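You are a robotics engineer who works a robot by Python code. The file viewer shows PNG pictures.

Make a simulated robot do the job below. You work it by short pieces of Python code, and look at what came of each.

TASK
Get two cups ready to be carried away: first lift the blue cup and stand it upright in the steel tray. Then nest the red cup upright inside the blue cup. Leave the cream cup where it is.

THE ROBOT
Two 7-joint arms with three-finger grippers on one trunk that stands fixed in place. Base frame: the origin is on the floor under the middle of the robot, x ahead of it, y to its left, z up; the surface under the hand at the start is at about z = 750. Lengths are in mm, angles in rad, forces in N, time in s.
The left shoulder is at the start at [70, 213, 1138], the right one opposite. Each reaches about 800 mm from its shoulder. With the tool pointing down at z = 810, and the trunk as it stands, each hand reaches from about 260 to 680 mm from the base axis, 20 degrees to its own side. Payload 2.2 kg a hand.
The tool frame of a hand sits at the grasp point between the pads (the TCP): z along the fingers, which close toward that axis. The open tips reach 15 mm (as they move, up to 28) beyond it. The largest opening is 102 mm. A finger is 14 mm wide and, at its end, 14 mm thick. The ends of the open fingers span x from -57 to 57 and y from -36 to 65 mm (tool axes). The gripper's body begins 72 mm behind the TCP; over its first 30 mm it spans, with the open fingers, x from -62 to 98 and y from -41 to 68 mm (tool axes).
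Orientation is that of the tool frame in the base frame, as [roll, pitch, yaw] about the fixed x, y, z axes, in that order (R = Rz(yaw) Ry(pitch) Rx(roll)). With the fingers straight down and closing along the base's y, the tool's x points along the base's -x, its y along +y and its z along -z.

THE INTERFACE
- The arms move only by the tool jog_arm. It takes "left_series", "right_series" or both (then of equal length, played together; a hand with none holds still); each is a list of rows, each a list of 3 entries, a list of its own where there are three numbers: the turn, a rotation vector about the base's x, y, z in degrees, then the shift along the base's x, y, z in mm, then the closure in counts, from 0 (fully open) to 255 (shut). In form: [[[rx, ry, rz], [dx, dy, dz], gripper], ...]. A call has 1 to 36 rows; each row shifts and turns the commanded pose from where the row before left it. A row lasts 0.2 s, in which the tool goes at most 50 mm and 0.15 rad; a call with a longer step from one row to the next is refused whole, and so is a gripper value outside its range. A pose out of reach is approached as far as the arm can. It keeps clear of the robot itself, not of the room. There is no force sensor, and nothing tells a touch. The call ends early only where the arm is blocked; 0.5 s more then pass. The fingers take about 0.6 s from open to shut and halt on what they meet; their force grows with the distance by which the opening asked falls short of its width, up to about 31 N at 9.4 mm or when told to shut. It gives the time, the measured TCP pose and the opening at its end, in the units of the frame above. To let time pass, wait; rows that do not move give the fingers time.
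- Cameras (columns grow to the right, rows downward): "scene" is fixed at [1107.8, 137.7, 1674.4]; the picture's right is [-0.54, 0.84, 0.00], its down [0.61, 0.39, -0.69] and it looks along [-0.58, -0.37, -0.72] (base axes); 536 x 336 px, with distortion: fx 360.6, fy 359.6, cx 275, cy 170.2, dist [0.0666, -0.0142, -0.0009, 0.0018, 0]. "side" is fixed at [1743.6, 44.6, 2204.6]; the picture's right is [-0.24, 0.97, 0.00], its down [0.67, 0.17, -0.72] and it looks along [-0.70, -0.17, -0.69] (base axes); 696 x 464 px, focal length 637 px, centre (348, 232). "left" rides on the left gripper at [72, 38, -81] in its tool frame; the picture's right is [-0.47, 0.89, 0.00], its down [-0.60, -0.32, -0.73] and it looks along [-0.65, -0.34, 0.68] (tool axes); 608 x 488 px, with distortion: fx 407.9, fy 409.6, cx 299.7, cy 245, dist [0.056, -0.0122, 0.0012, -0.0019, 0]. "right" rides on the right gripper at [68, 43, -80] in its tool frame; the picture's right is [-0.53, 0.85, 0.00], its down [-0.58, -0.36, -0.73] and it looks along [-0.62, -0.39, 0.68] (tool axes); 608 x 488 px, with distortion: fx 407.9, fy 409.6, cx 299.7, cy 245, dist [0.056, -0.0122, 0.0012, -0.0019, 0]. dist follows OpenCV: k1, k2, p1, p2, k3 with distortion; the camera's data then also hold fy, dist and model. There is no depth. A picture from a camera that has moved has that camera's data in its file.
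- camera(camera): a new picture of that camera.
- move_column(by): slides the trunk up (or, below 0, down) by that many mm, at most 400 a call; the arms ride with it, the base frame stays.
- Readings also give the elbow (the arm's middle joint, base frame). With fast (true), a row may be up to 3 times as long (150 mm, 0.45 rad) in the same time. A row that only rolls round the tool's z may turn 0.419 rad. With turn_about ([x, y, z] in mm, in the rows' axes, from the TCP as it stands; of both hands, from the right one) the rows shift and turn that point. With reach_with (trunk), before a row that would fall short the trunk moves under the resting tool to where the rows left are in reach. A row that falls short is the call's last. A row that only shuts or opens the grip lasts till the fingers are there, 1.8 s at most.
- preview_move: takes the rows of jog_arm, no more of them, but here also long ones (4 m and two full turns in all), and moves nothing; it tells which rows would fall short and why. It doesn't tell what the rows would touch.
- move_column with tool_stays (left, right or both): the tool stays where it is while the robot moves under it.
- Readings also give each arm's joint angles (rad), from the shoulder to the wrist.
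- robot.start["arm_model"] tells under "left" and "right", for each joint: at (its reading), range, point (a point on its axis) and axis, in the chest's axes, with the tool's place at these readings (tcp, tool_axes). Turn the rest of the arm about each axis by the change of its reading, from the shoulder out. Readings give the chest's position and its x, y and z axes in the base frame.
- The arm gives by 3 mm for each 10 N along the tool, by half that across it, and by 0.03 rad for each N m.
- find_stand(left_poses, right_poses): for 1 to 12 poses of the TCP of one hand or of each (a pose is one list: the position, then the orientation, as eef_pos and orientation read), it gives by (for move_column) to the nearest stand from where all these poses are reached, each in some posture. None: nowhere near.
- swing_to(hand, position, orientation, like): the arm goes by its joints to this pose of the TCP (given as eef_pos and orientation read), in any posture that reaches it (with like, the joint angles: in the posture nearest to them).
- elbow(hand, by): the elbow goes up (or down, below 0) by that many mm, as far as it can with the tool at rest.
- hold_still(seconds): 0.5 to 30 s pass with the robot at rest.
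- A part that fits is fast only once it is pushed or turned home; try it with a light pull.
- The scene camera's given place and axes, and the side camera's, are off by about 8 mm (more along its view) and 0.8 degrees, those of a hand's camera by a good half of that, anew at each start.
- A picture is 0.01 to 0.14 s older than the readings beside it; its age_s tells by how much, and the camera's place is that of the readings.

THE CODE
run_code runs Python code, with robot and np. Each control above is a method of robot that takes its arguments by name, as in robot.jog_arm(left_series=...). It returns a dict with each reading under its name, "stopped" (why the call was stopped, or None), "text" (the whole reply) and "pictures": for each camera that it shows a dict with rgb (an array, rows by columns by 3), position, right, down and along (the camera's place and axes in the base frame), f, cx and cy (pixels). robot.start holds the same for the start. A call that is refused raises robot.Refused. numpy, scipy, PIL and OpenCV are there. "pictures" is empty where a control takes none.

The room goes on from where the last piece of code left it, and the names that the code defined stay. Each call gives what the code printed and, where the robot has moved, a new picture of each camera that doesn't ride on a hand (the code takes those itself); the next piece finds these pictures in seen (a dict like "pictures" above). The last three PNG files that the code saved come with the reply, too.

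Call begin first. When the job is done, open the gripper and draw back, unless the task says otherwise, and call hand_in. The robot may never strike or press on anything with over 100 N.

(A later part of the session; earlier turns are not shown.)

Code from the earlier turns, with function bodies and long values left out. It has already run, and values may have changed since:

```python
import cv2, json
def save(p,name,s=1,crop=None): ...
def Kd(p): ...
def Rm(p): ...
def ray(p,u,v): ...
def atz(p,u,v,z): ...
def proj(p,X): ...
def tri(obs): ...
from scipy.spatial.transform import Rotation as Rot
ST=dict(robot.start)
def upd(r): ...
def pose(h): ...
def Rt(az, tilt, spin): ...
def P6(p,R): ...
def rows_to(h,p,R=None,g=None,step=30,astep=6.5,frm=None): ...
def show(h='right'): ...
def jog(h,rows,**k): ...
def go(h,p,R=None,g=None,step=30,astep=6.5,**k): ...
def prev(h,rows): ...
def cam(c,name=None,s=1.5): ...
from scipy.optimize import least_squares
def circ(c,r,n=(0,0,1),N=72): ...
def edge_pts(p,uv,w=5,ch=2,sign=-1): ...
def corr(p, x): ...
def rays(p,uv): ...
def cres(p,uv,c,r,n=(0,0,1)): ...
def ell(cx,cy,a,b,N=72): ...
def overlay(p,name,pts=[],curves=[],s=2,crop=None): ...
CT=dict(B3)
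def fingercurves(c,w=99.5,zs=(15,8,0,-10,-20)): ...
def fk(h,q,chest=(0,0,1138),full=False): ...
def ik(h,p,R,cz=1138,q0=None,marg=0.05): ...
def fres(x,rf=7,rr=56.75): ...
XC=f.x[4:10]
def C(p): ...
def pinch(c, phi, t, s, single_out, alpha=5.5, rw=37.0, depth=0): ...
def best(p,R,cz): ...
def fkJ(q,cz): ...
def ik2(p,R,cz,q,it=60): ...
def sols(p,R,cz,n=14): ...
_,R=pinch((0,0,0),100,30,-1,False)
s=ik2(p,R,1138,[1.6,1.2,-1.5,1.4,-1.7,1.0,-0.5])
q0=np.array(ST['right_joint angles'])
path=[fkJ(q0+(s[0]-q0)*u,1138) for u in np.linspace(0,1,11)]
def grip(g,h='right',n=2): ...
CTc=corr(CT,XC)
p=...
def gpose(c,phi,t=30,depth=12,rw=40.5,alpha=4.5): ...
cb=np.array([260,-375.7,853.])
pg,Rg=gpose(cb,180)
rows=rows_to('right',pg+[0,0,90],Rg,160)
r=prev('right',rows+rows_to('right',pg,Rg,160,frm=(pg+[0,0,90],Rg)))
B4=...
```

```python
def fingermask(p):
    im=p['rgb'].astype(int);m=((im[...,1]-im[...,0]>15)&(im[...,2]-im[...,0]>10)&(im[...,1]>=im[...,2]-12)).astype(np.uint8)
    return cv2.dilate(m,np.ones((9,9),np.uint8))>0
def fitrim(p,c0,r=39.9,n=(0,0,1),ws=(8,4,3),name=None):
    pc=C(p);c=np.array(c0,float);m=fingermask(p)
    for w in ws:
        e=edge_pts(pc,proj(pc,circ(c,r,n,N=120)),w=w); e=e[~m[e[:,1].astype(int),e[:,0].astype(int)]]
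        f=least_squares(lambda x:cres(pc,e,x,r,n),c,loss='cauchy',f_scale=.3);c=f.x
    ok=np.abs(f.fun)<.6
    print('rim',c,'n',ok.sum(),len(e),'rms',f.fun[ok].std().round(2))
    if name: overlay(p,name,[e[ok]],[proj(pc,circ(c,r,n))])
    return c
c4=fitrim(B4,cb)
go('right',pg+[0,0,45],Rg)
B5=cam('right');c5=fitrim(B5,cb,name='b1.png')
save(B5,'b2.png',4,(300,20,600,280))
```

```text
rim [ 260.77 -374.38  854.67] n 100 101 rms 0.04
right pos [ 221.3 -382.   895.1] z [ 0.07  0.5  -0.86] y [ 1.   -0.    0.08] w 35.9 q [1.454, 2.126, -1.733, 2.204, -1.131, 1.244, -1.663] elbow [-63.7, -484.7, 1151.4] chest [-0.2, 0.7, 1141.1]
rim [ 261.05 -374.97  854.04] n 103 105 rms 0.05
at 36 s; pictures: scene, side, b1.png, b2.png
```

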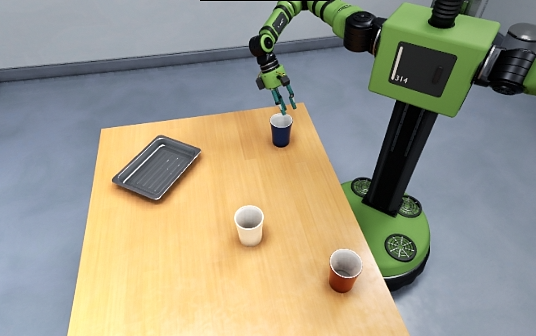

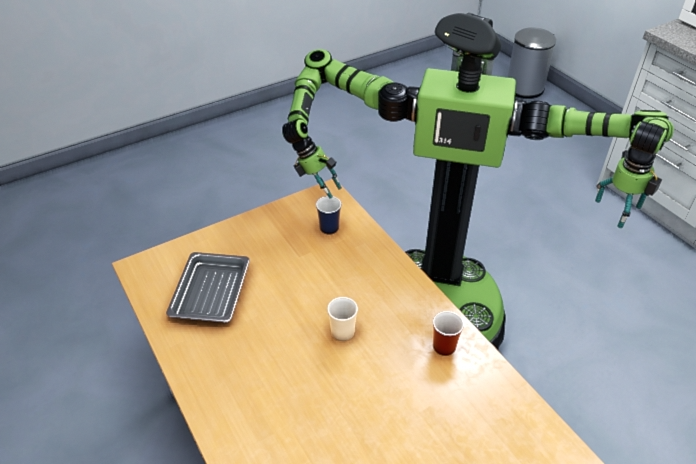

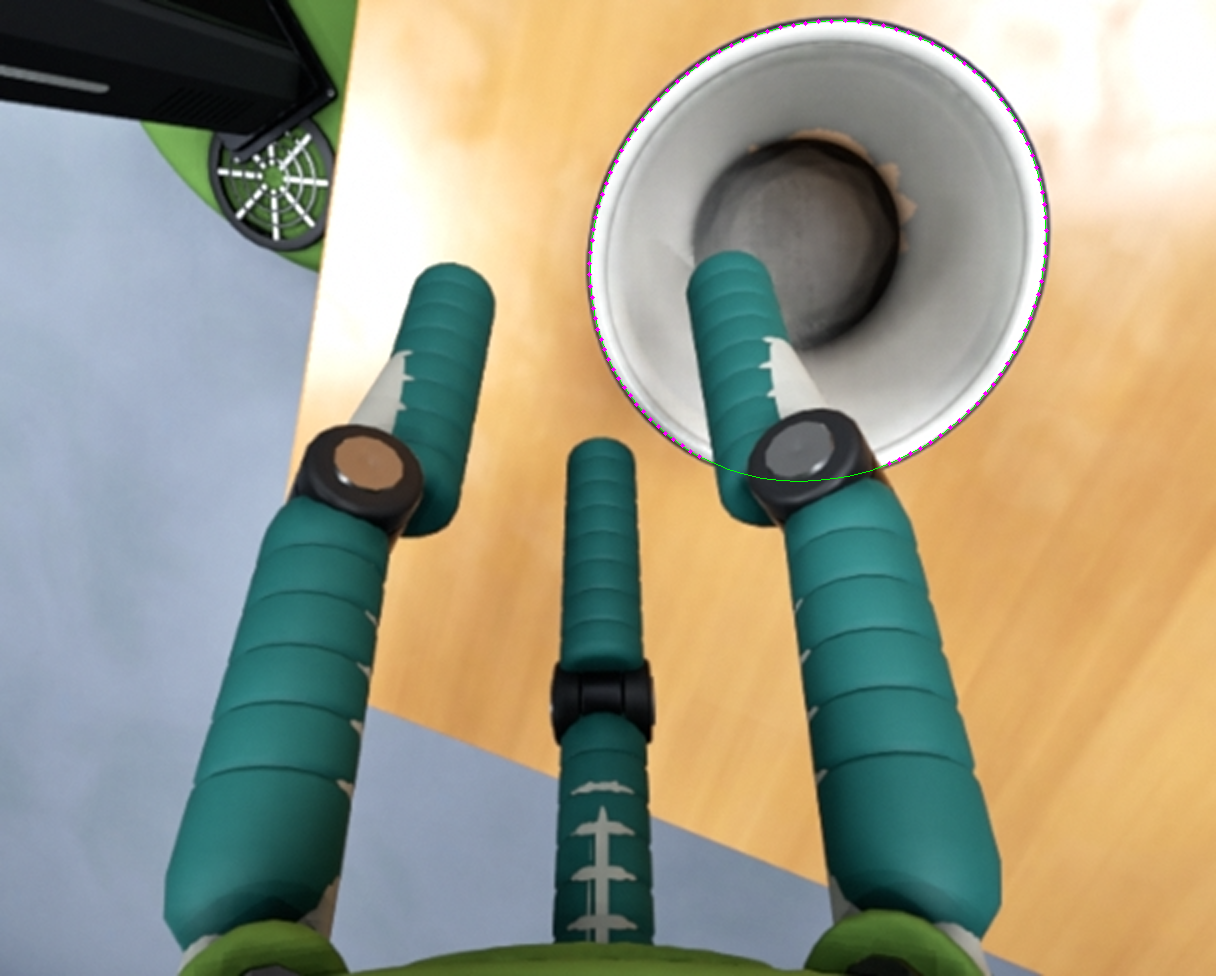

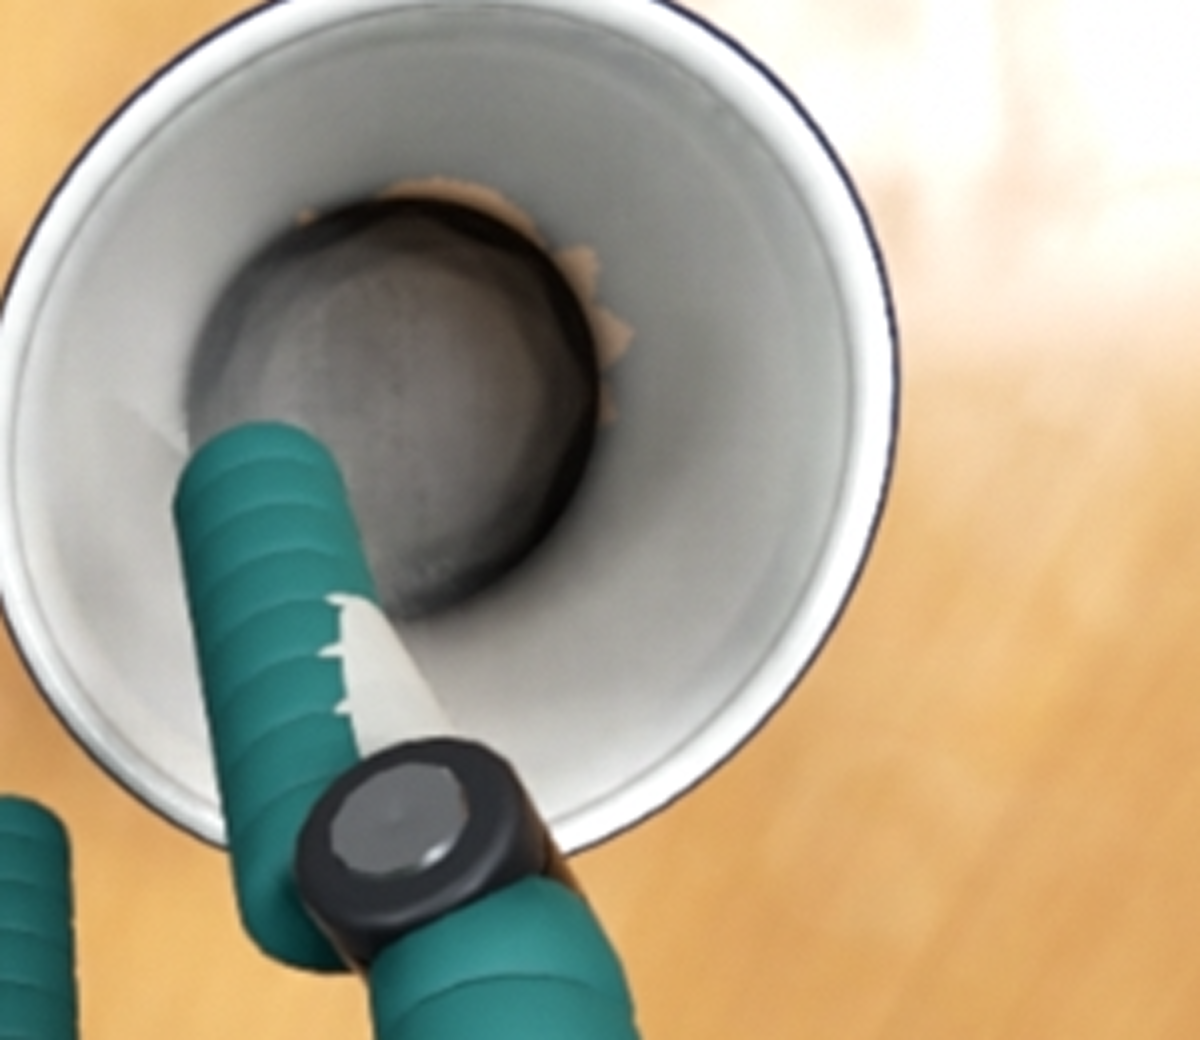

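```python
cb=np.array([261,-375,854.])
pg,Rg=gpose(cb,180,depth=14);print(pg)
go('right',pg,Rg,step=12)
B6=cam('right');c6=fitrim(B6,cb,name='b1.png')
p,R=pose('right');print('tcp-rim',p-c6,'wanted',pg-cb)
```

```text
[ 220.78 -381.    850.4 ]
right pos [ 220.3 -381.3  851.3] z [ 0.07  0.5  -0.86] y [1.   0.   0.08] w 35.9 q [1.442, 2.068, -1.881, 2.164, -1.194, 1.115, -1.707] elbow [-49.9, -492.6, 1149.7] chest [0.0, -0.0, 1139.3]
rim [ 261.03 -374.53  853.85] n 80 80 rms 0.04
tcp-rim [-40.73  -6.77  -2.55] wanted [-40.22  -6.    -3.6 ]
at 38 s; pictures: scene, side, b1.png
```

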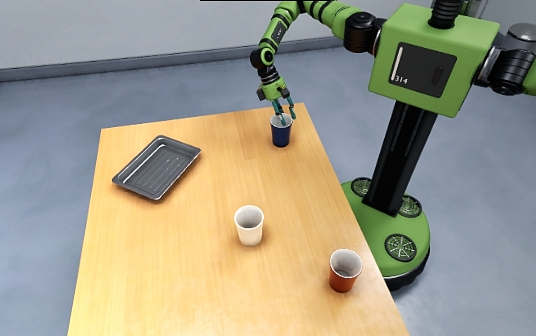

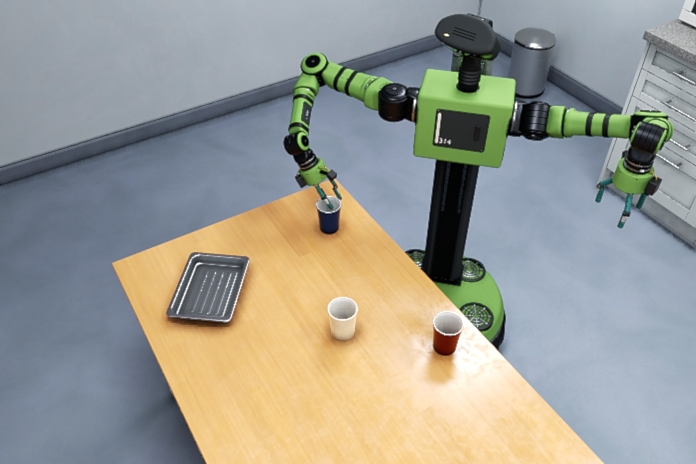

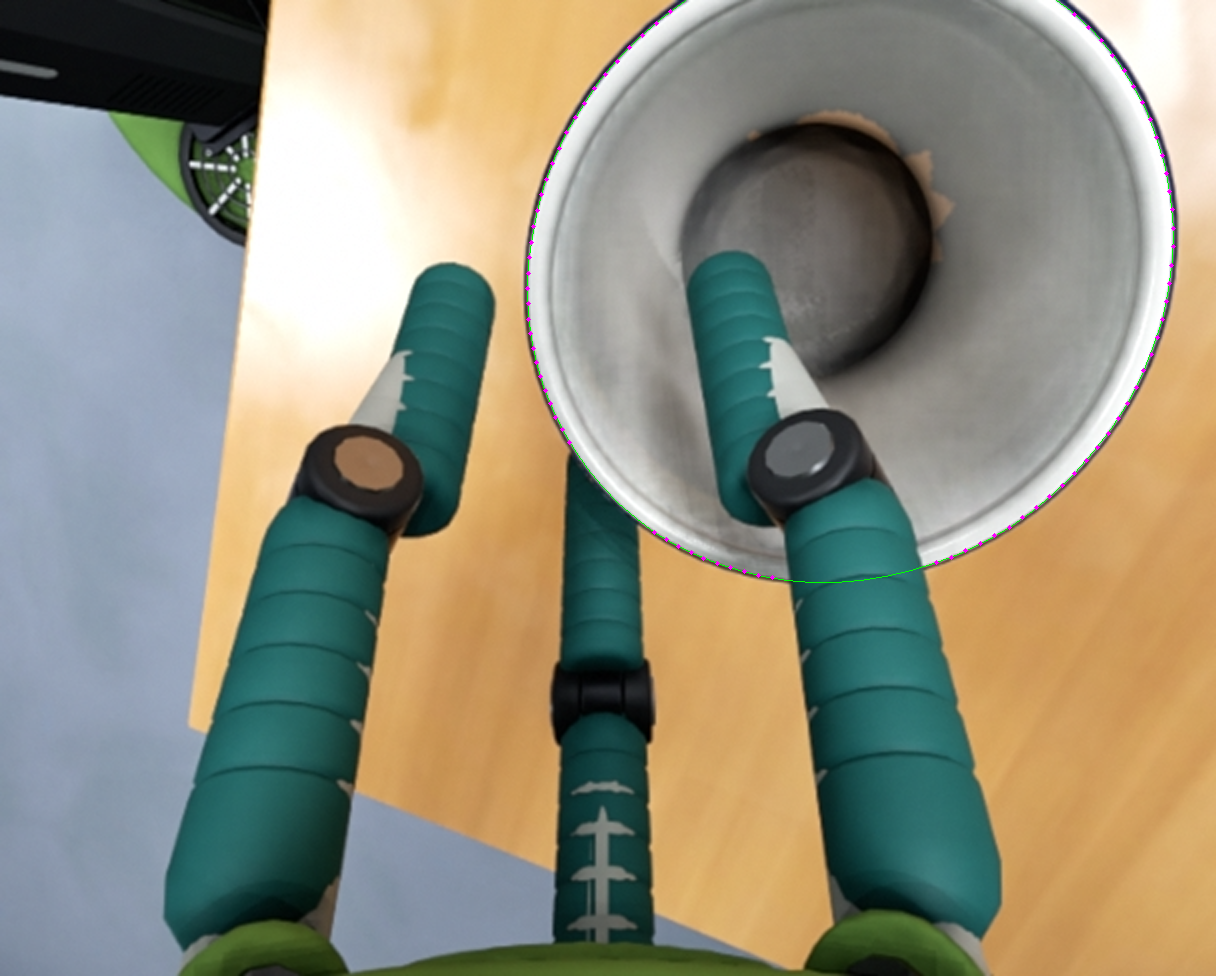

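```python
def botpts(p,c,n,rb,hb,w=6):
    pc=C(p);e=edge_pts(pc,proj(pc,circ(np.array(c)-hb*np.array(n),rb,n,N=90)),w=w,ch=0,sign=1);m=fingermask(p)
    return e[~m[e[:,1].astype(int),e[:,0].astype(int)]]
EB=[botpts(p,c,(0,0,1),28.5,98) for p,c in((B4,c4),(B5,c5),(B6,c6))]
f=least_squares(lambda x:np.concatenate([cres(C(p),e,c+[x[2],x[3],-x[1]],x[0]) for p,c,e in zip((B4,B5,B6),(c4,c5,c6),EB)]),[28.5,98,0,0],loss='cauchy',f_scale=.3);print(f.x,np.median(np.abs(f.fun)))
BX=f.x
overlay(B6,'b2.png',[EB[2]],[proj(C(B6),circ(c6+[BX[2],BX[3],-BX[1]],BX[0]))])
jog('right',[[[0,0,0],[0,0,0],g] for g in (180,195,208,218,226,234,242,255,255,255)])
B7=cam('right','b1.png',2)
```

```text
[29.75 96.66 -0.57  0.82] 0.15751346960440493
right pos [ 219.9 -381.3  851.2] z [ 0.07  0.49 -0.87] y [1.   0.   0.08] w 7.2 q [1.44, 2.072, -1.881, 2.168, -1.197, 1.112, -1.705] elbow [-52.9, -491.2, 1144.7] chest [0.0, 0.1, 1139.3]
at 41 s; pictures: scene, side, b2.png, b1.png
```

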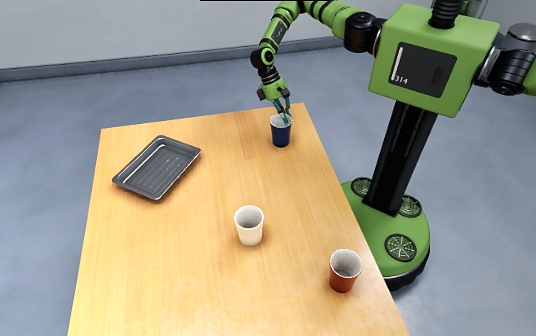

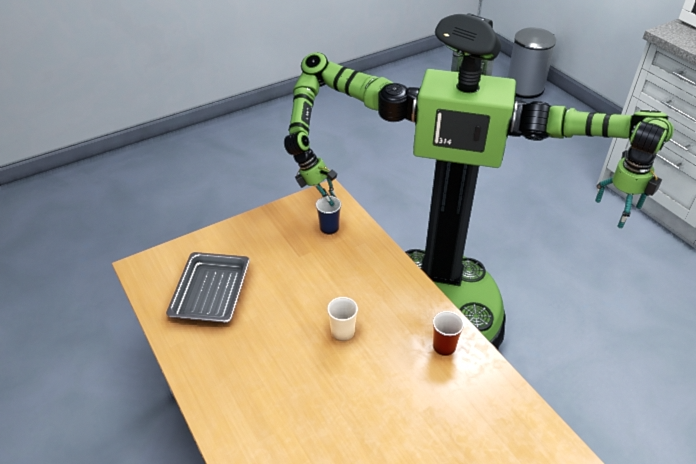

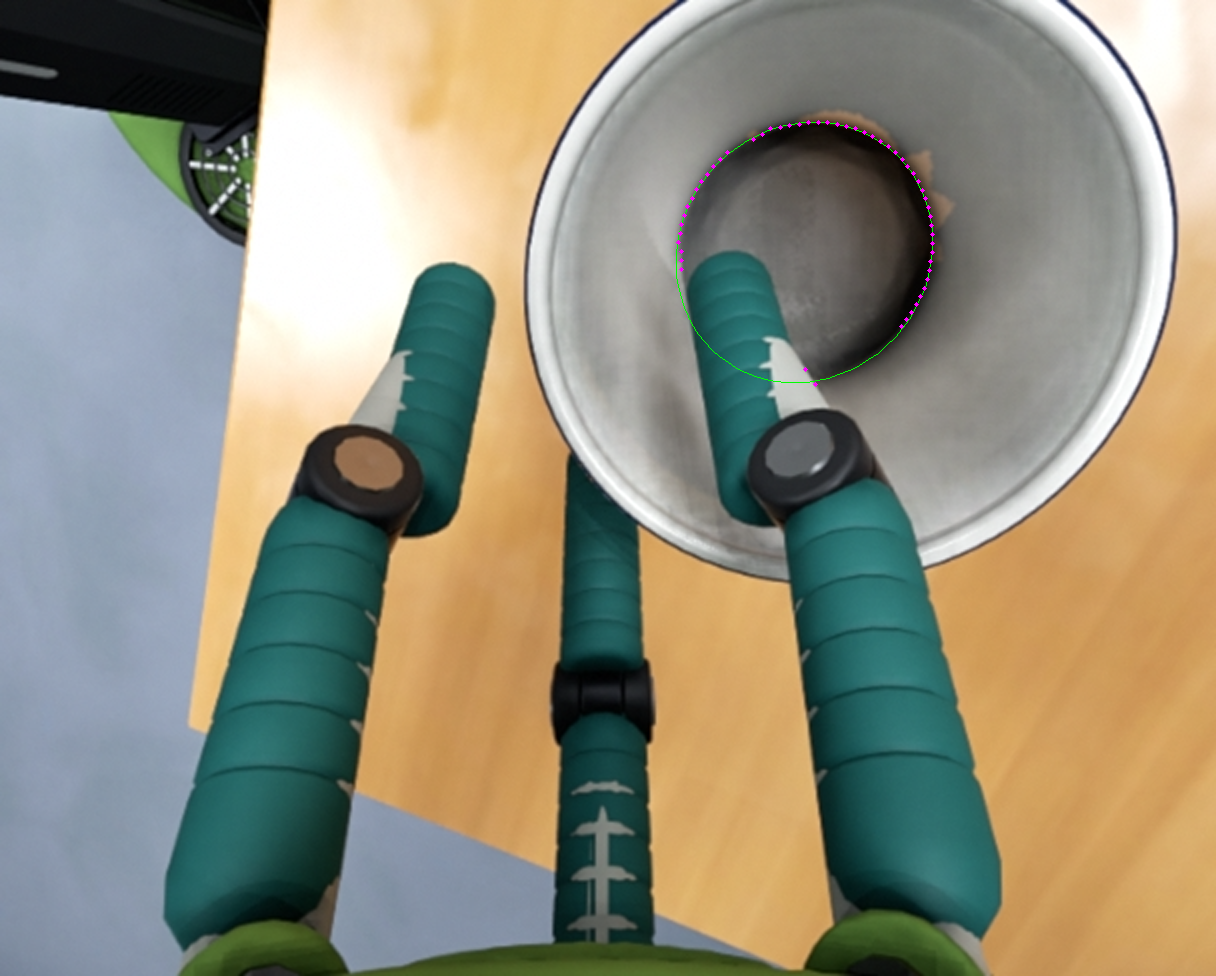

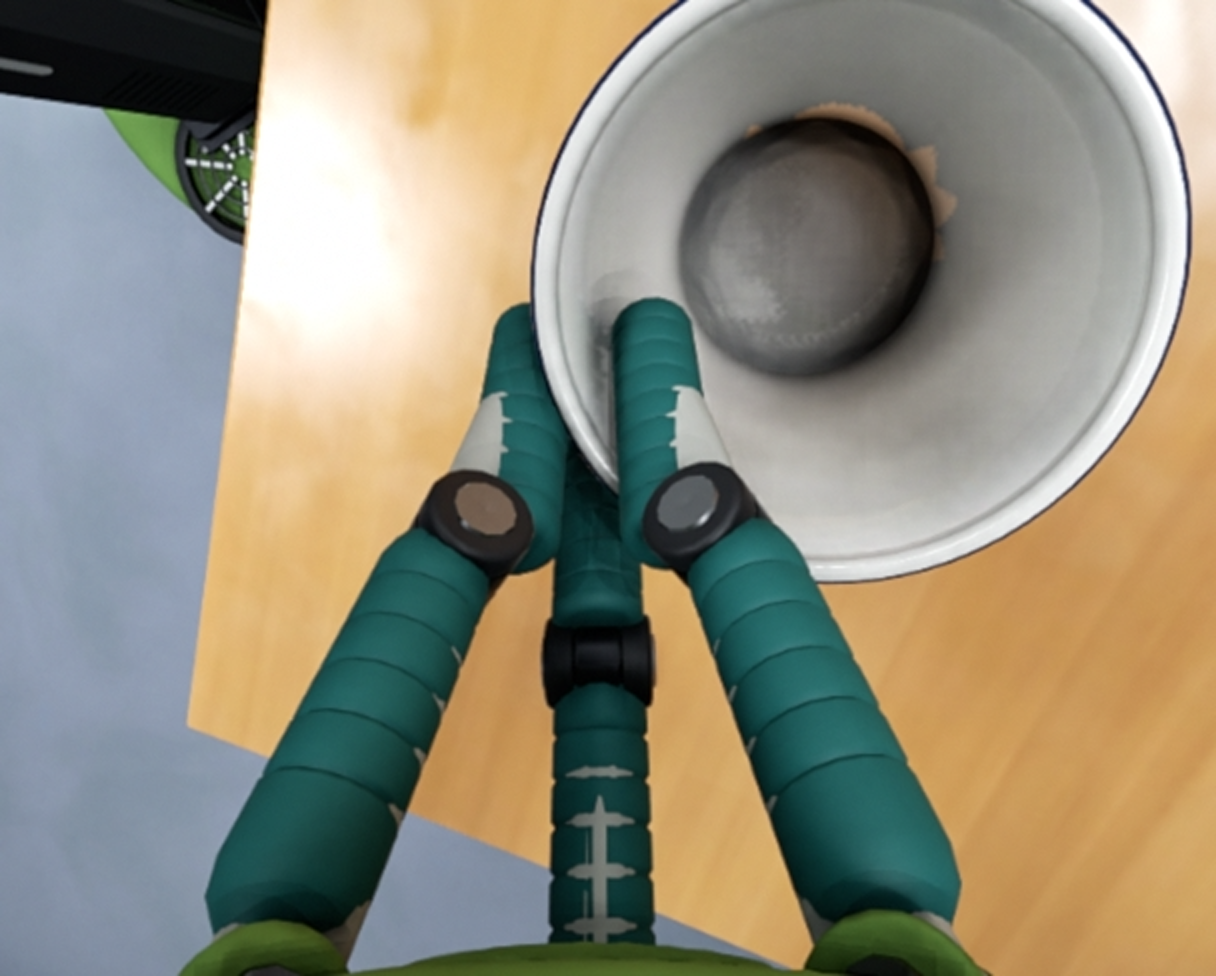

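```python
def nv(a,b): v=np.array([a,b,1.]);return v/np.linalg.norm(v)
def fitcup(p,c0,n0=(0,0,1),name=None,ws=(10,5,3),r=39.9,quiet=False):
    pc=C(p);m=fingermask(p);x=np.r_[c0,n0[0]/n0[2],n0[1]/n0[2]].astype(float)
    for w in ws:
        n=nv(*x[3:]);e=edge_pts(pc,proj(pc,circ(x[:3],r,n,N=120)),w=w); e=e[~m[e[:,1].astype(int),e[:,0].astype(int)]]
        eb=botpts(p,x[:3],n,29.6,96.7,w=w)
        f=least_squares(lambda x:np.r_[cres(pc,e,x[:3],r,nv(*x[3:])),0.3*cres(pc,eb,x[:3]-96.7*nv(*x[3:]),29.6,nv(*x[3:]))],x,loss='cauchy',f_scale=.2,x_scale=[1,1,1,.01,.01]);x=f.x
    n=nv(*x[3:]);P,R=pose('right')
    if not quiet: print('cup rim',x[:3],'tilt deg',np.degrees(n[:2]),'in tool',R.inv().apply(x[:3]-P),R.inv().apply(n).round(3)*100,'n',len(e),len(eb),'med',np.median(np.abs(f.fun)).round(2))
    if name: overlay(p,name,[e,eb],[proj(pc,circ(x[:3],r,n)),proj(pc,circ(x[:3]-96.7*n,29.6,n))])
    return x[:3],n
fitcup(B6,c6)
c7,n7=fitcup(B7,c6)
p,R=pose('right')
go('right',p+[0,0,20],R,step=5)
B8=cam('right');c8,n8=fitcup(B8,c7+[0,0,20],name='b1.png')
```

```text
cup rim [ 261.09 -374.69  853.93] tilt deg [ 0.26 -0.69] in tool [ 5.51 41.29  3.61] [ 48.3   8.1 -87.2] n 80 56 med 0.03
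cup rim [ 261.84 -376.06  853.87] tilt deg [ 0.61 -0.96] in tool [ 4.26 42.03  3.04] [ 47.8   8.7 -87.4] n 69 63 med 0.03
right pos [ 220.2 -382.1  869.9] z [ 0.06  0.49 -0.87] y [1.   0.   0.07] w 14.4 q [1.436, 2.094, -1.808, 2.19, -1.171, 1.171, -1.681] elbow [-54.2, -487.0, 1148.3] chest [-0.1, -0.0, 1139.3]
cup rim [ 264.12 -382.92  858.4 ] tilt deg [10.48 -0.51] in tool [-8.03 42.97 12.29] [ 47.   25.4 -84.5] n 95 38 med 0.04
at 42 s; pictures: scene, side, b1.png
```

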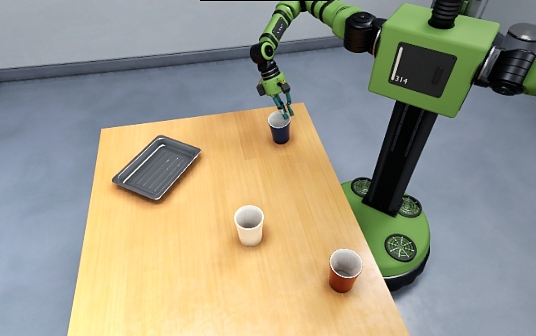

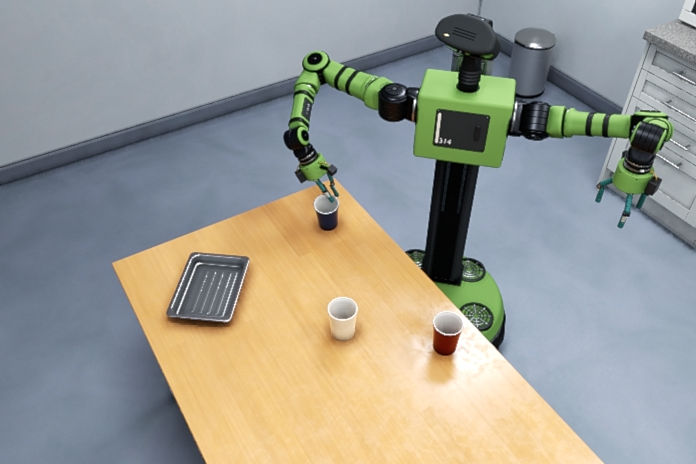

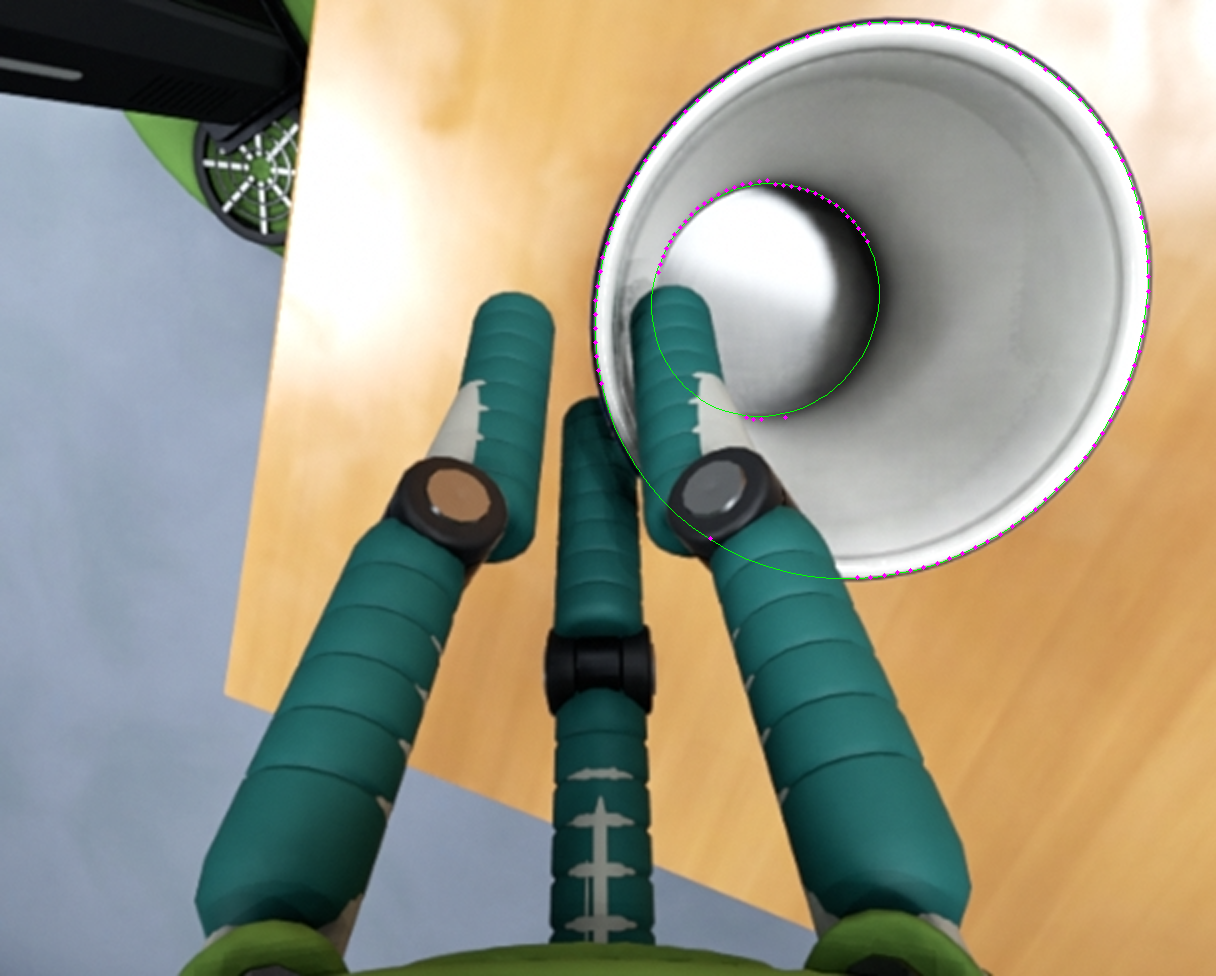

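```python
c,n=c8,n8
for k in range(4):
    jog('right',[[[0,0,0],[0,0,-2.4],255]]*2)
    B=cam('right');c,n=fitcup(B,c,n,name='b1.png',ws=(16,10,5,3))
```

```text
right pos [ 220.5 -381.6  864.3] z [ 0.06  0.5  -0.87] y [1.   0.   0.07] w 6.2 q [1.433, 2.086, -1.826, 2.183, -1.178, 1.154, -1.684] elbow [-53.3, -490.1, 1147.6] chest [0.3, -0.2, 1139.3]
cup rim [ 264.5  -375.09  854.57] tilt deg [ 1.13 -5.1 ] in tool [-0.73 43.25 14.22] [ 41.4   8.7 -90.6] n 69 62 med 0.15
right pos [ 219.7 -381.4  862.4] z [ 0.06  0.49 -0.87] y [1.   0.   0.07] w 6.2 q [1.429, 2.082, -1.838, 2.18, -1.183, 1.141, -1.691] elbow [-53.5, -490.1, 1147.3] chest [-0.5, 0.5, 1139.4]
cup rim [ 261.51 -373.16  855.17] tilt deg [ 0.1  -3.34] in tool [ 2.07 41.22 12.84] [ 44.1   7.2 -89.5] n 70 66 med 0.03
right pos [ 219.2 -380.5  861.3] z [ 0.06  0.49 -0.87] y [1.   0.   0.07] w 6.2 q [1.428, 2.08, -1.84, 2.178, -1.183, 1.136, -1.695] elbow [-53.5, -490.1, 1147.3] chest [-2.1, 1.2, 1137.8]
cup rim [ 260.87 -371.7   854.58] tilt deg [-0.41 -3.13] in tool [ 2.8  41.08 12.8 ] [ 44.2   6.6 -89.5] n 70 65 med 0.02
right pos [ 219.  -378.8  859.1] z [ 0.07  0.5  -0.86] y [1.   0.01 0.08] w 6.2 q [1.426, 2.08, -1.848, 2.175, -1.176, 1.129, -1.709] elbow [-53.5, -490.1, 1147.3] chest [-1.9, 3.9, 1138.4]
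cup rim [ 260.22 -369.42  855.1 ] tilt deg [-0.98 -2.3 ] in tool [ 4.35 40.82 10.87] [ 46.1   6.2 -88.5] n 70 62 med 0.01
at 46 s; pictures: scene, side, b1.png
```

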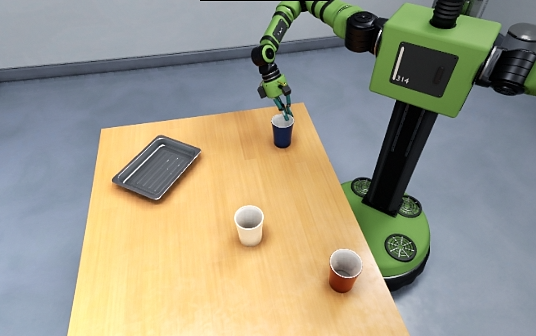

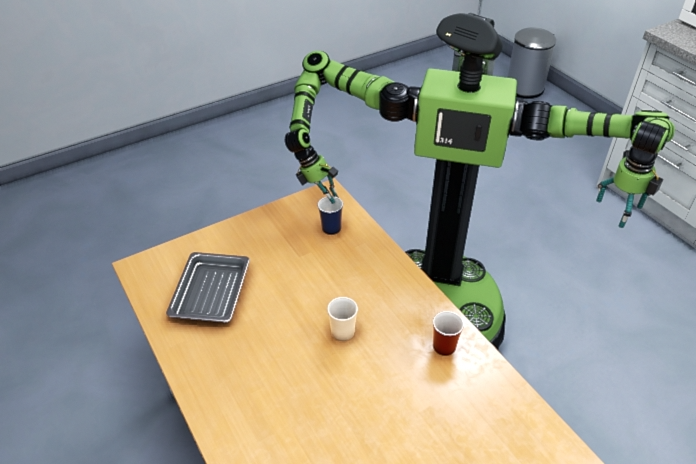

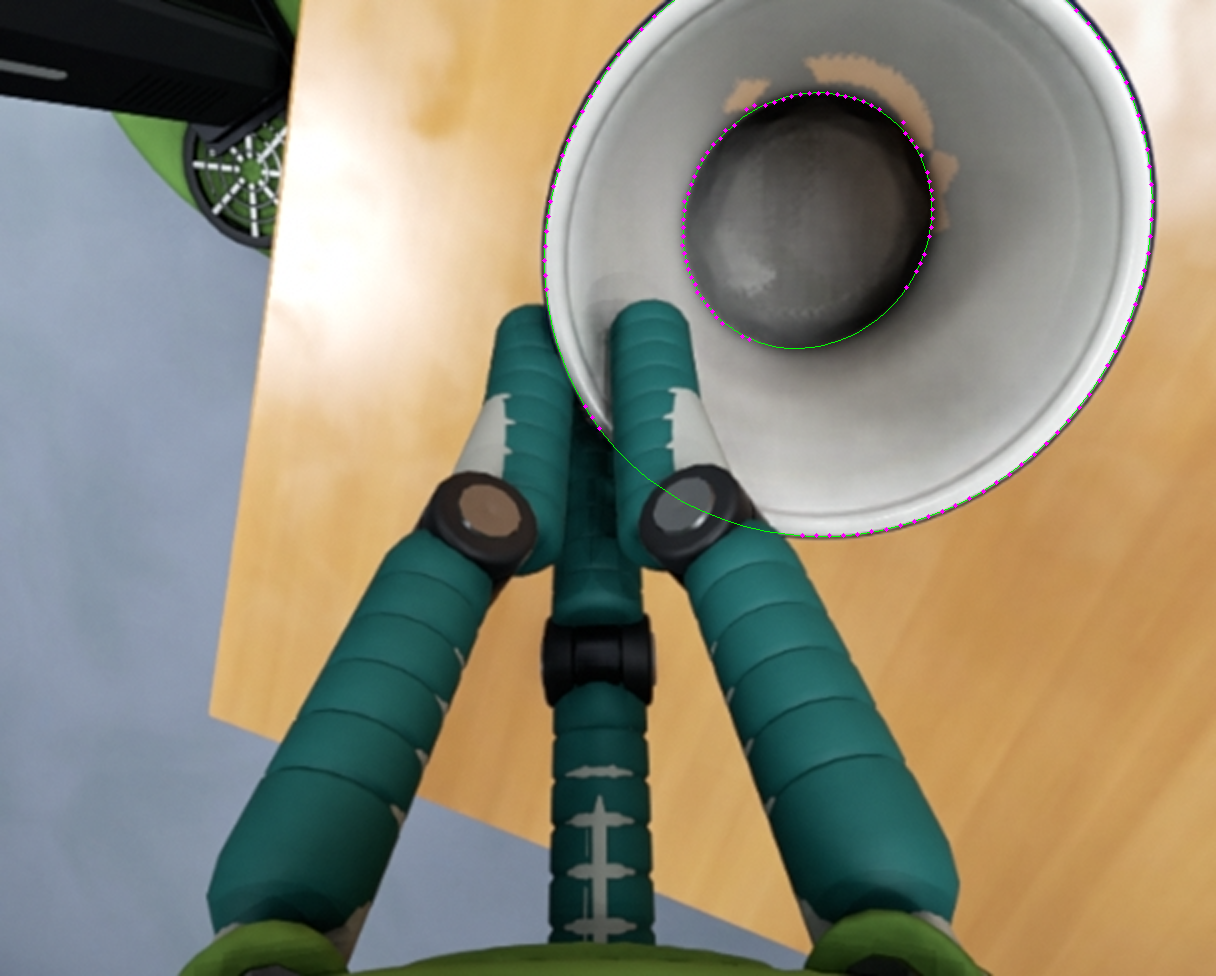

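```python
jog('right',[[[0,0,0],[0,0,3],255]]*3)
B=cam('right');c,n=fitcup(B,c,n)
jog('right',[[[0,0,0],[0,0,0],g] for g in (235,220,205,190,175,160,160)])
B=cam('right');c,n=fitcup(B,c,n,name='b1.png',ws=(20,10,5,3))
```

```text
right pos [ 220.4 -379.8  860.2] z [ 0.06  0.5  -0.86] y [1.   0.   0.07] w 6.2 q [1.424, 2.079, -1.84, 2.176, -1.171, 1.138, -1.702] elbow [-55.0, -491.1, 1149.9] chest [0.7, 0.5, 1138.2]
cup rim [ 262.07 -371.86  854.55] tilt deg [-0.5  -2.25] in tool [ 2.43 41.18 11.39] [ 46.5   6.3 -88.3] n 70 62 med 0.02
right pos [ 220.6 -379.6  860.3] z [ 0.06  0.5  -0.86] y [1.   0.   0.07] w 35.7 q [1.422, 2.077, -1.84, 2.173, -1.173, 1.136, -1.703] elbow [-55.0, -491.1, 1149.9] chest [0.8, 0.2, 1138.4]
cup rim [ 263.42 -369.09  854.76] tilt deg [ 0.28 -0.73] in tool [ 4.73 42.32 12.7 ] [ 48.7   7.7 -87. ] n 72 53 med 0.02
at 49 s; pictures: scene, side, b1.png
```

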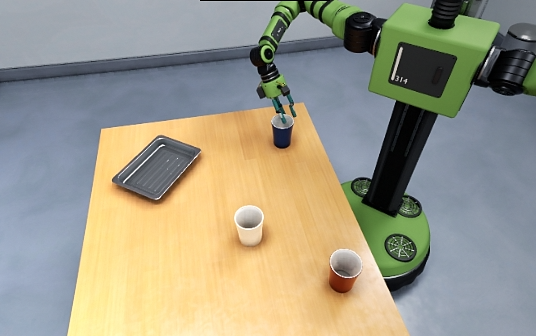

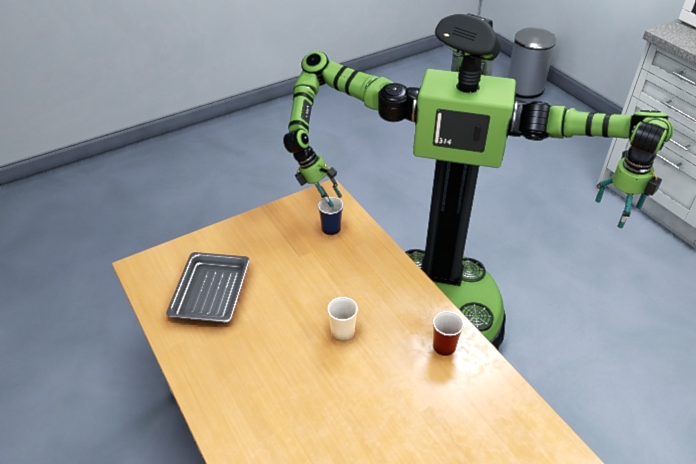

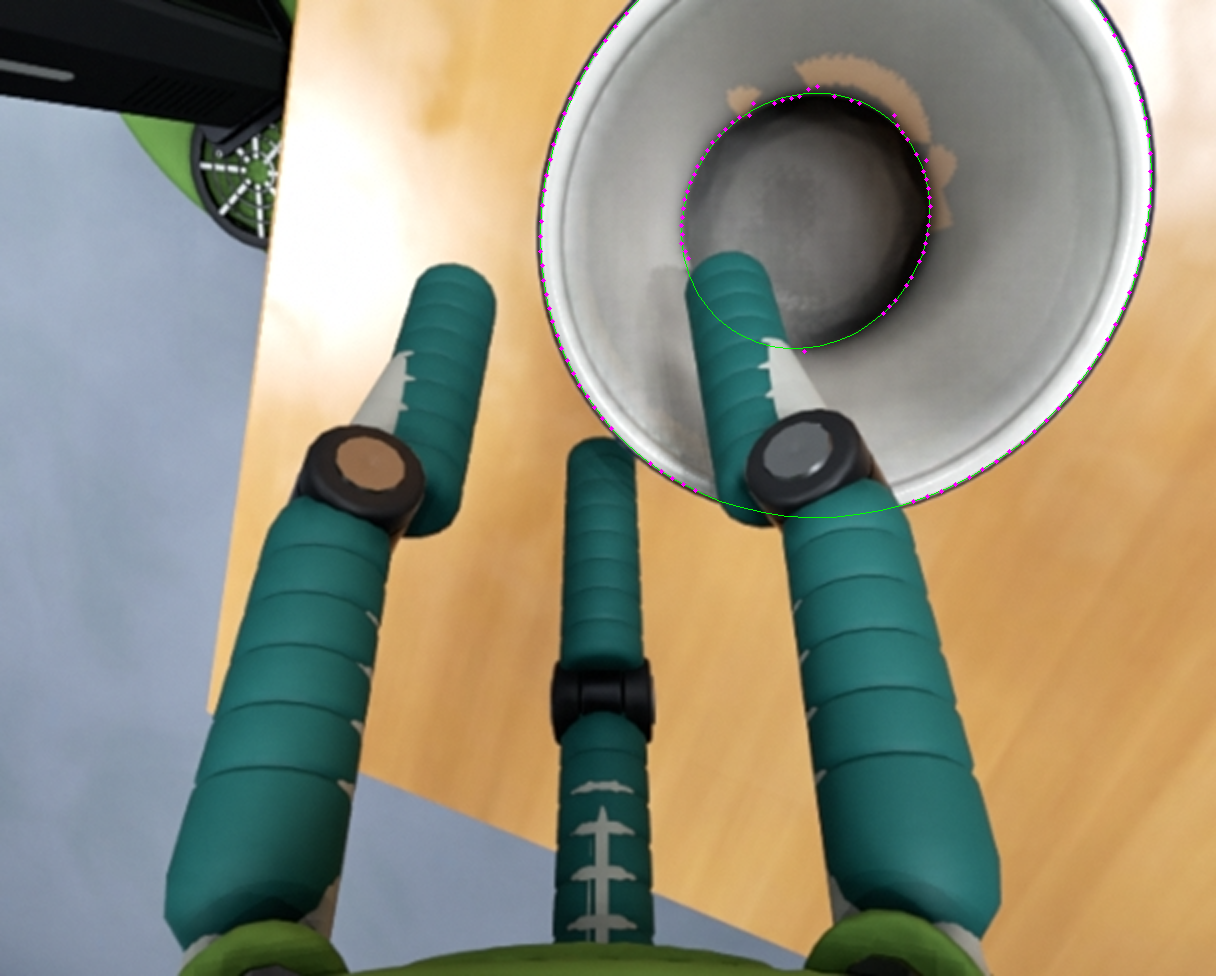

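```python
def gpose(c,phi,t=30,depth=19,rw=41,alpha=4.5,back=9):
    p,R=pinch(c,phi,t,-1,False,alpha=alpha,rw=rw,depth=depth)
    return p-back*R.as_matrix()[:,2],R
cb=c.copy();pg,Rg=gpose(cb,180);print(pg)
go('right',pg,Rg,step=6)
B=cam('right');c,n=fitcup(B,c,n)
jog('right',[[[0,0,0],[0,0,0],g] for g in (180,200,220,255,255,255,255)])
upd(robot.hold_still(seconds=1));show()
B=cam('right');c,n=fitcup(B,c,n,name='b2.png')
zg=pose('right')[0][2];cz0=c[2]
for k in range(3):
    jog('right',[[[0,0,0],[0,0,3],255]]*2)
    B=cam('right');c,n=fitcup(B,c+[0,0,6],n,name='b1.png',ws=(16,10,5,3))
```

```text
[ 223.3  -373.59  843.58]
right pos [ 222.5 -375.4  843.3] z [ 0.07  0.5  -0.86] y [1.   0.01 0.08] w 35.7 q [1.412, 2.047, -1.895, 2.169, -1.197, 1.061, -1.71] elbow [-44.3, -494.5, 1148.0] chest [0.7, 0.3, 1138.4]
cup rim [ 263.22 -368.98  854.21] tilt deg [ 0.45 -0.61] in tool [ 9.17 41.51 -3.46] [ 48.6   8.9 -86.9] n 78 46 med 0.03
right pos [ 222.9 -375.3  843.4] z [ 0.07  0.5  -0.87] y [1.   0.   0.08] w 7.9 q [1.41, 2.046, -1.894, 2.171, -1.201, 1.061, -1.705] elbow [-44.3, -494.5, 1148.0] chest [0.8, 0.2, 1138.4]
right pos [ 222.9 -375.3  843.4] z [ 0.07  0.5  -0.87] y [1.   0.   0.08] w 7.9 q [1.41, 2.046, -1.894, 2.171, -1.201, 1.063, -1.705] elbow [-44.3, -494.5, 1148.0] chest [0.8, 0.2, 1138.4]
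cup rim [ 264.21 -370.47  854.85] tilt deg [-0.25 -1.65] in tool [ 8.05 42.12 -4.72] [ 46.9   7.6 -88. ] n 54 54 med 0.02
right pos [ 223.4 -374.8  848.4] z [ 0.06  0.5  -0.86] y [1.   0.   0.07] w 7.9 q [1.452, 2.054, -1.911, 2.173, -1.211, 1.093, -1.693] elbow [-48.6, -491.8, 1146.5] chest [-0.4, -2.1, 1140.8]
cup rim [ 263.45 -370.06  858.78] tilt deg [-0.07 -1.87] in tool [ 7.62 40.74 -4.09] [ 46.8   7.4 -88. ] n 55 52 med 0.02
right pos [ 223.2 -376.4  854.9] z [ 0.06  0.5  -0.86] y [1.   0.01 0.08] w 7.9 q [1.452, 2.065, -1.883, 2.183, -1.203, 1.114, -1.684] elbow [-49.0, -490.3, 1146.4] chest [-0.3, -2.2, 1140.8]
cup rim [ 263.64 -371.24  866.49] tilt deg [-0.1  -1.85] in tool [ 8.5  41.24 -4.86] [ 46.9   7.5 -88. ] n 56 53 med 0.03
right pos [ 223.2 -376.5  861.6] z [ 0.06  0.5  -0.86] y [1.   0.01 0.08] w 7.9 q [1.45, 2.073, -1.861, 2.19, -1.194, 1.131, -1.677] elbow [-51.9, -490.0, 1146.3] chest [-0.2, -2.2, 1140.8]
cup rim [ 264.16 -372.09  872.38] tilt deg [-0.07 -1.8 ] in tool [ 7.43 41.69 -4.5 ] [ 46.9   7.5 -88. ] n 58 57 med 0.03
at 56 s; pictures: scene, side, b2.png, b1.png
```

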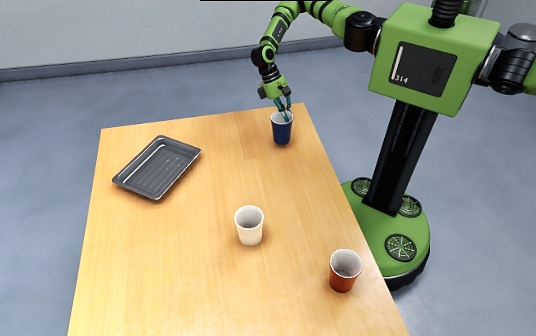

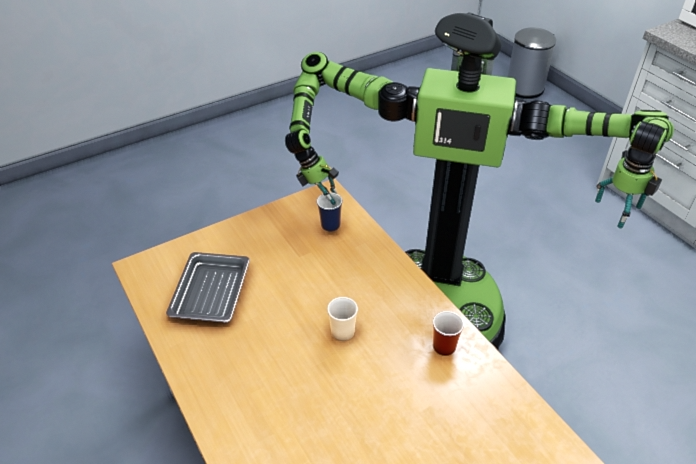

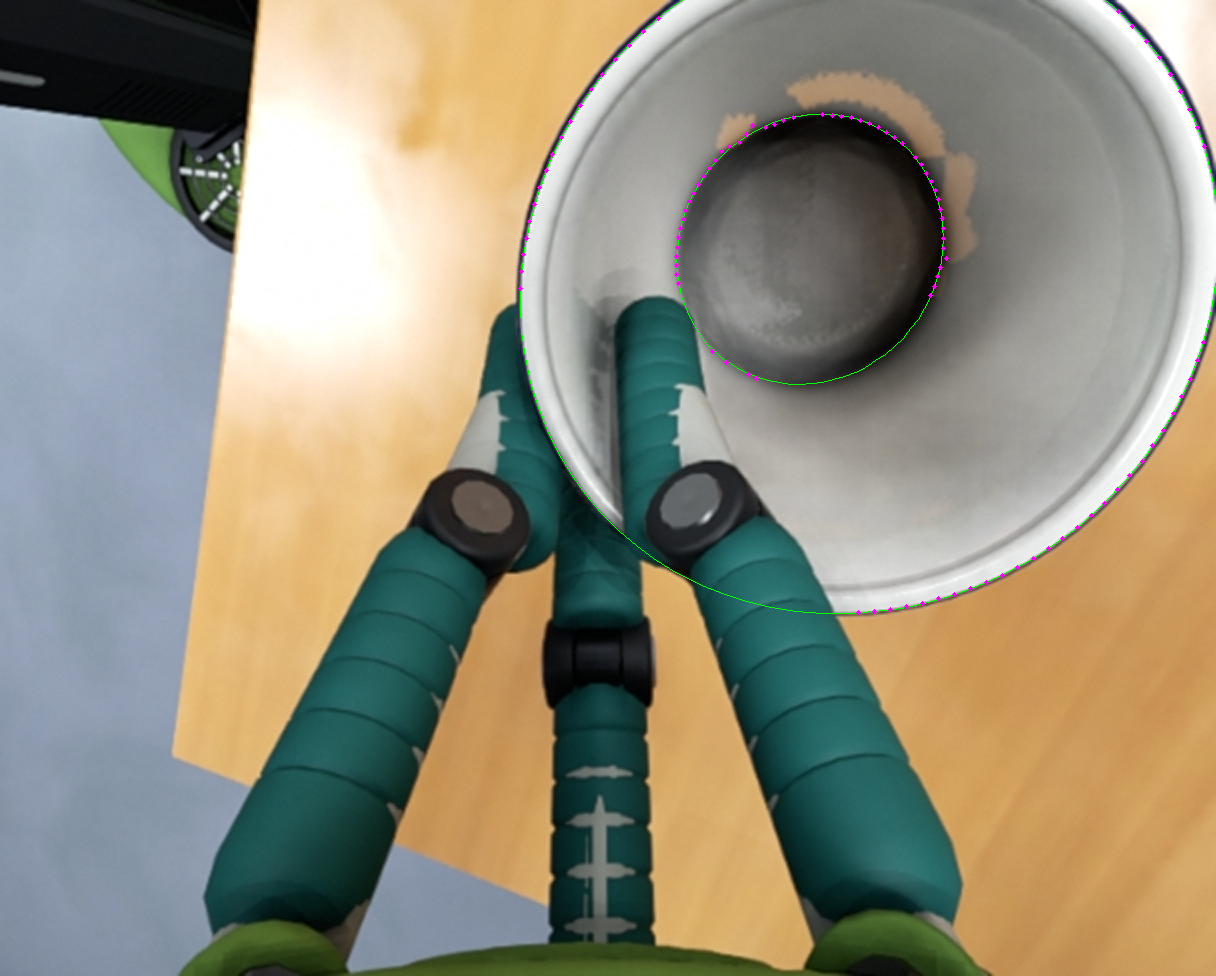

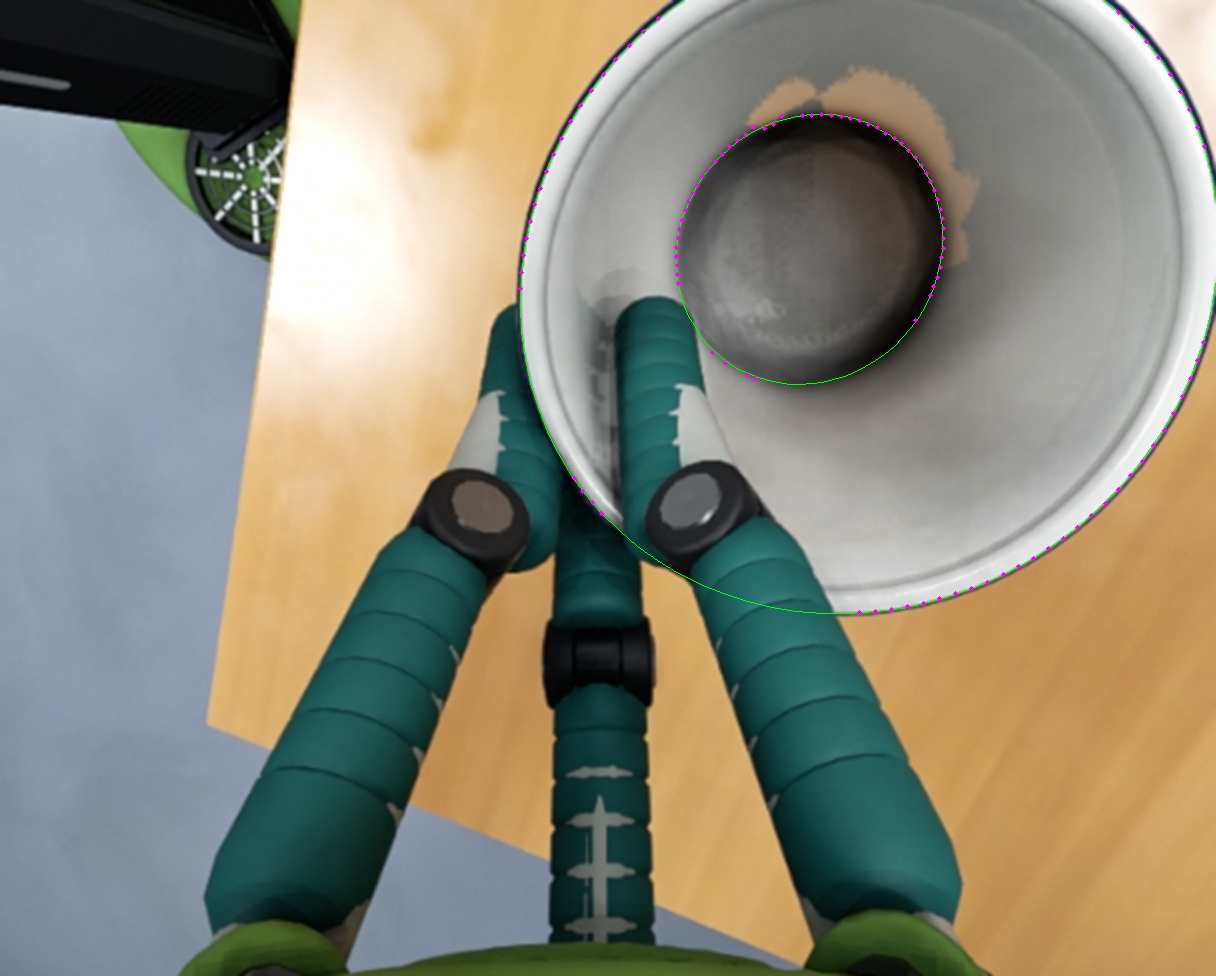

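```python
P,R=pose('right')
NB=R.inv().apply([0.005,-0.012,0])   # reading bias of the axis fit, tool frame
def intool(c,n):
    P,R=pose('right');nt=R.inv().apply(n)-NB;return R.inv().apply(c-P),nt/np.linalg.norm(nt)
ct,nt=intool(c,n)
def held(name=None,**k):
    P,R=pose('right');B=cam('right');return fitcup(B,P+R.apply(ct),R.apply(nt+NB),name=name,**k)
def place_pose(rim,phi):
    _,R=pinch((0,0,0),phi,30,-1,False,alpha=4.5)
    a=R.apply(nt);v=np.cross(a,[0,0,1]);R=Rot.from_rotvec(v/np.linalg.norm(v)*np.arcsin(np.linalg.norm(v)))*R
    return np.array(rim,float)-R.apply(ct),R
go('right',P+[0,0,60],R,step=10)
upd(robot.hold_still(seconds=2));c,n=held()
pa,Ra=place_pose((590,-645,932),82);pb,Rb=place_pose((590,-645,852),82)
print(pa,pb,ik2(pa,Ra,1140,[1.2,1.04,-1.24,.75,-1.75,.91,-.1]),ik2(pb,Rb,1140,[1.2,1.04,-1.24,.75,-1.75,.91,-.1]))
rows=rows_to('right',pa,Ra,step=18,astep=4.5);print(len(rows))
r=prev('right',rows+rows_to('right',pb,Rb,frm=(pa,Ra)))
```

```text
right pos [ 222.9 -374.8  921. ] z [ 0.07  0.5  -0.86] y [1.   0.   0.08] w 7.9 q [1.463, 2.138, -1.632, 2.244, -1.091, 1.316, -1.597] elbow [-69.8, -483.4, 1152.1] chest [-0.9, -0.2, 1137.7]
cup rim [ 264.07 -370.7   932.78] tilt deg [-0.06 -1.82] in tool [ 7.83 41.77 -5.41] [ 46.9   7.5 -88. ] n 57 56 med 0.03
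[ 591.34 -603.73  921.57] [ 591.34 -603.73  841.57] (array([ 1.37,  1.08, -1.32,  0.79, -1.67,  1.06, -0.19]), np.float64(1.1368683772161603e-13), np.float64(0.757571574151413), array([ 234.09, -466.73, 1114.42])) (array([ 1.2 ,  1.  , -1.28,  0.66, -1.61,  0.89, -0.27]), np.float64(9.443537991180705e-13), np.float64(0.6229821961258319), array([ 245.89, -452.56, 1079.83]))
25
every row is in reach
at 60 s; pictures: scene, side
```

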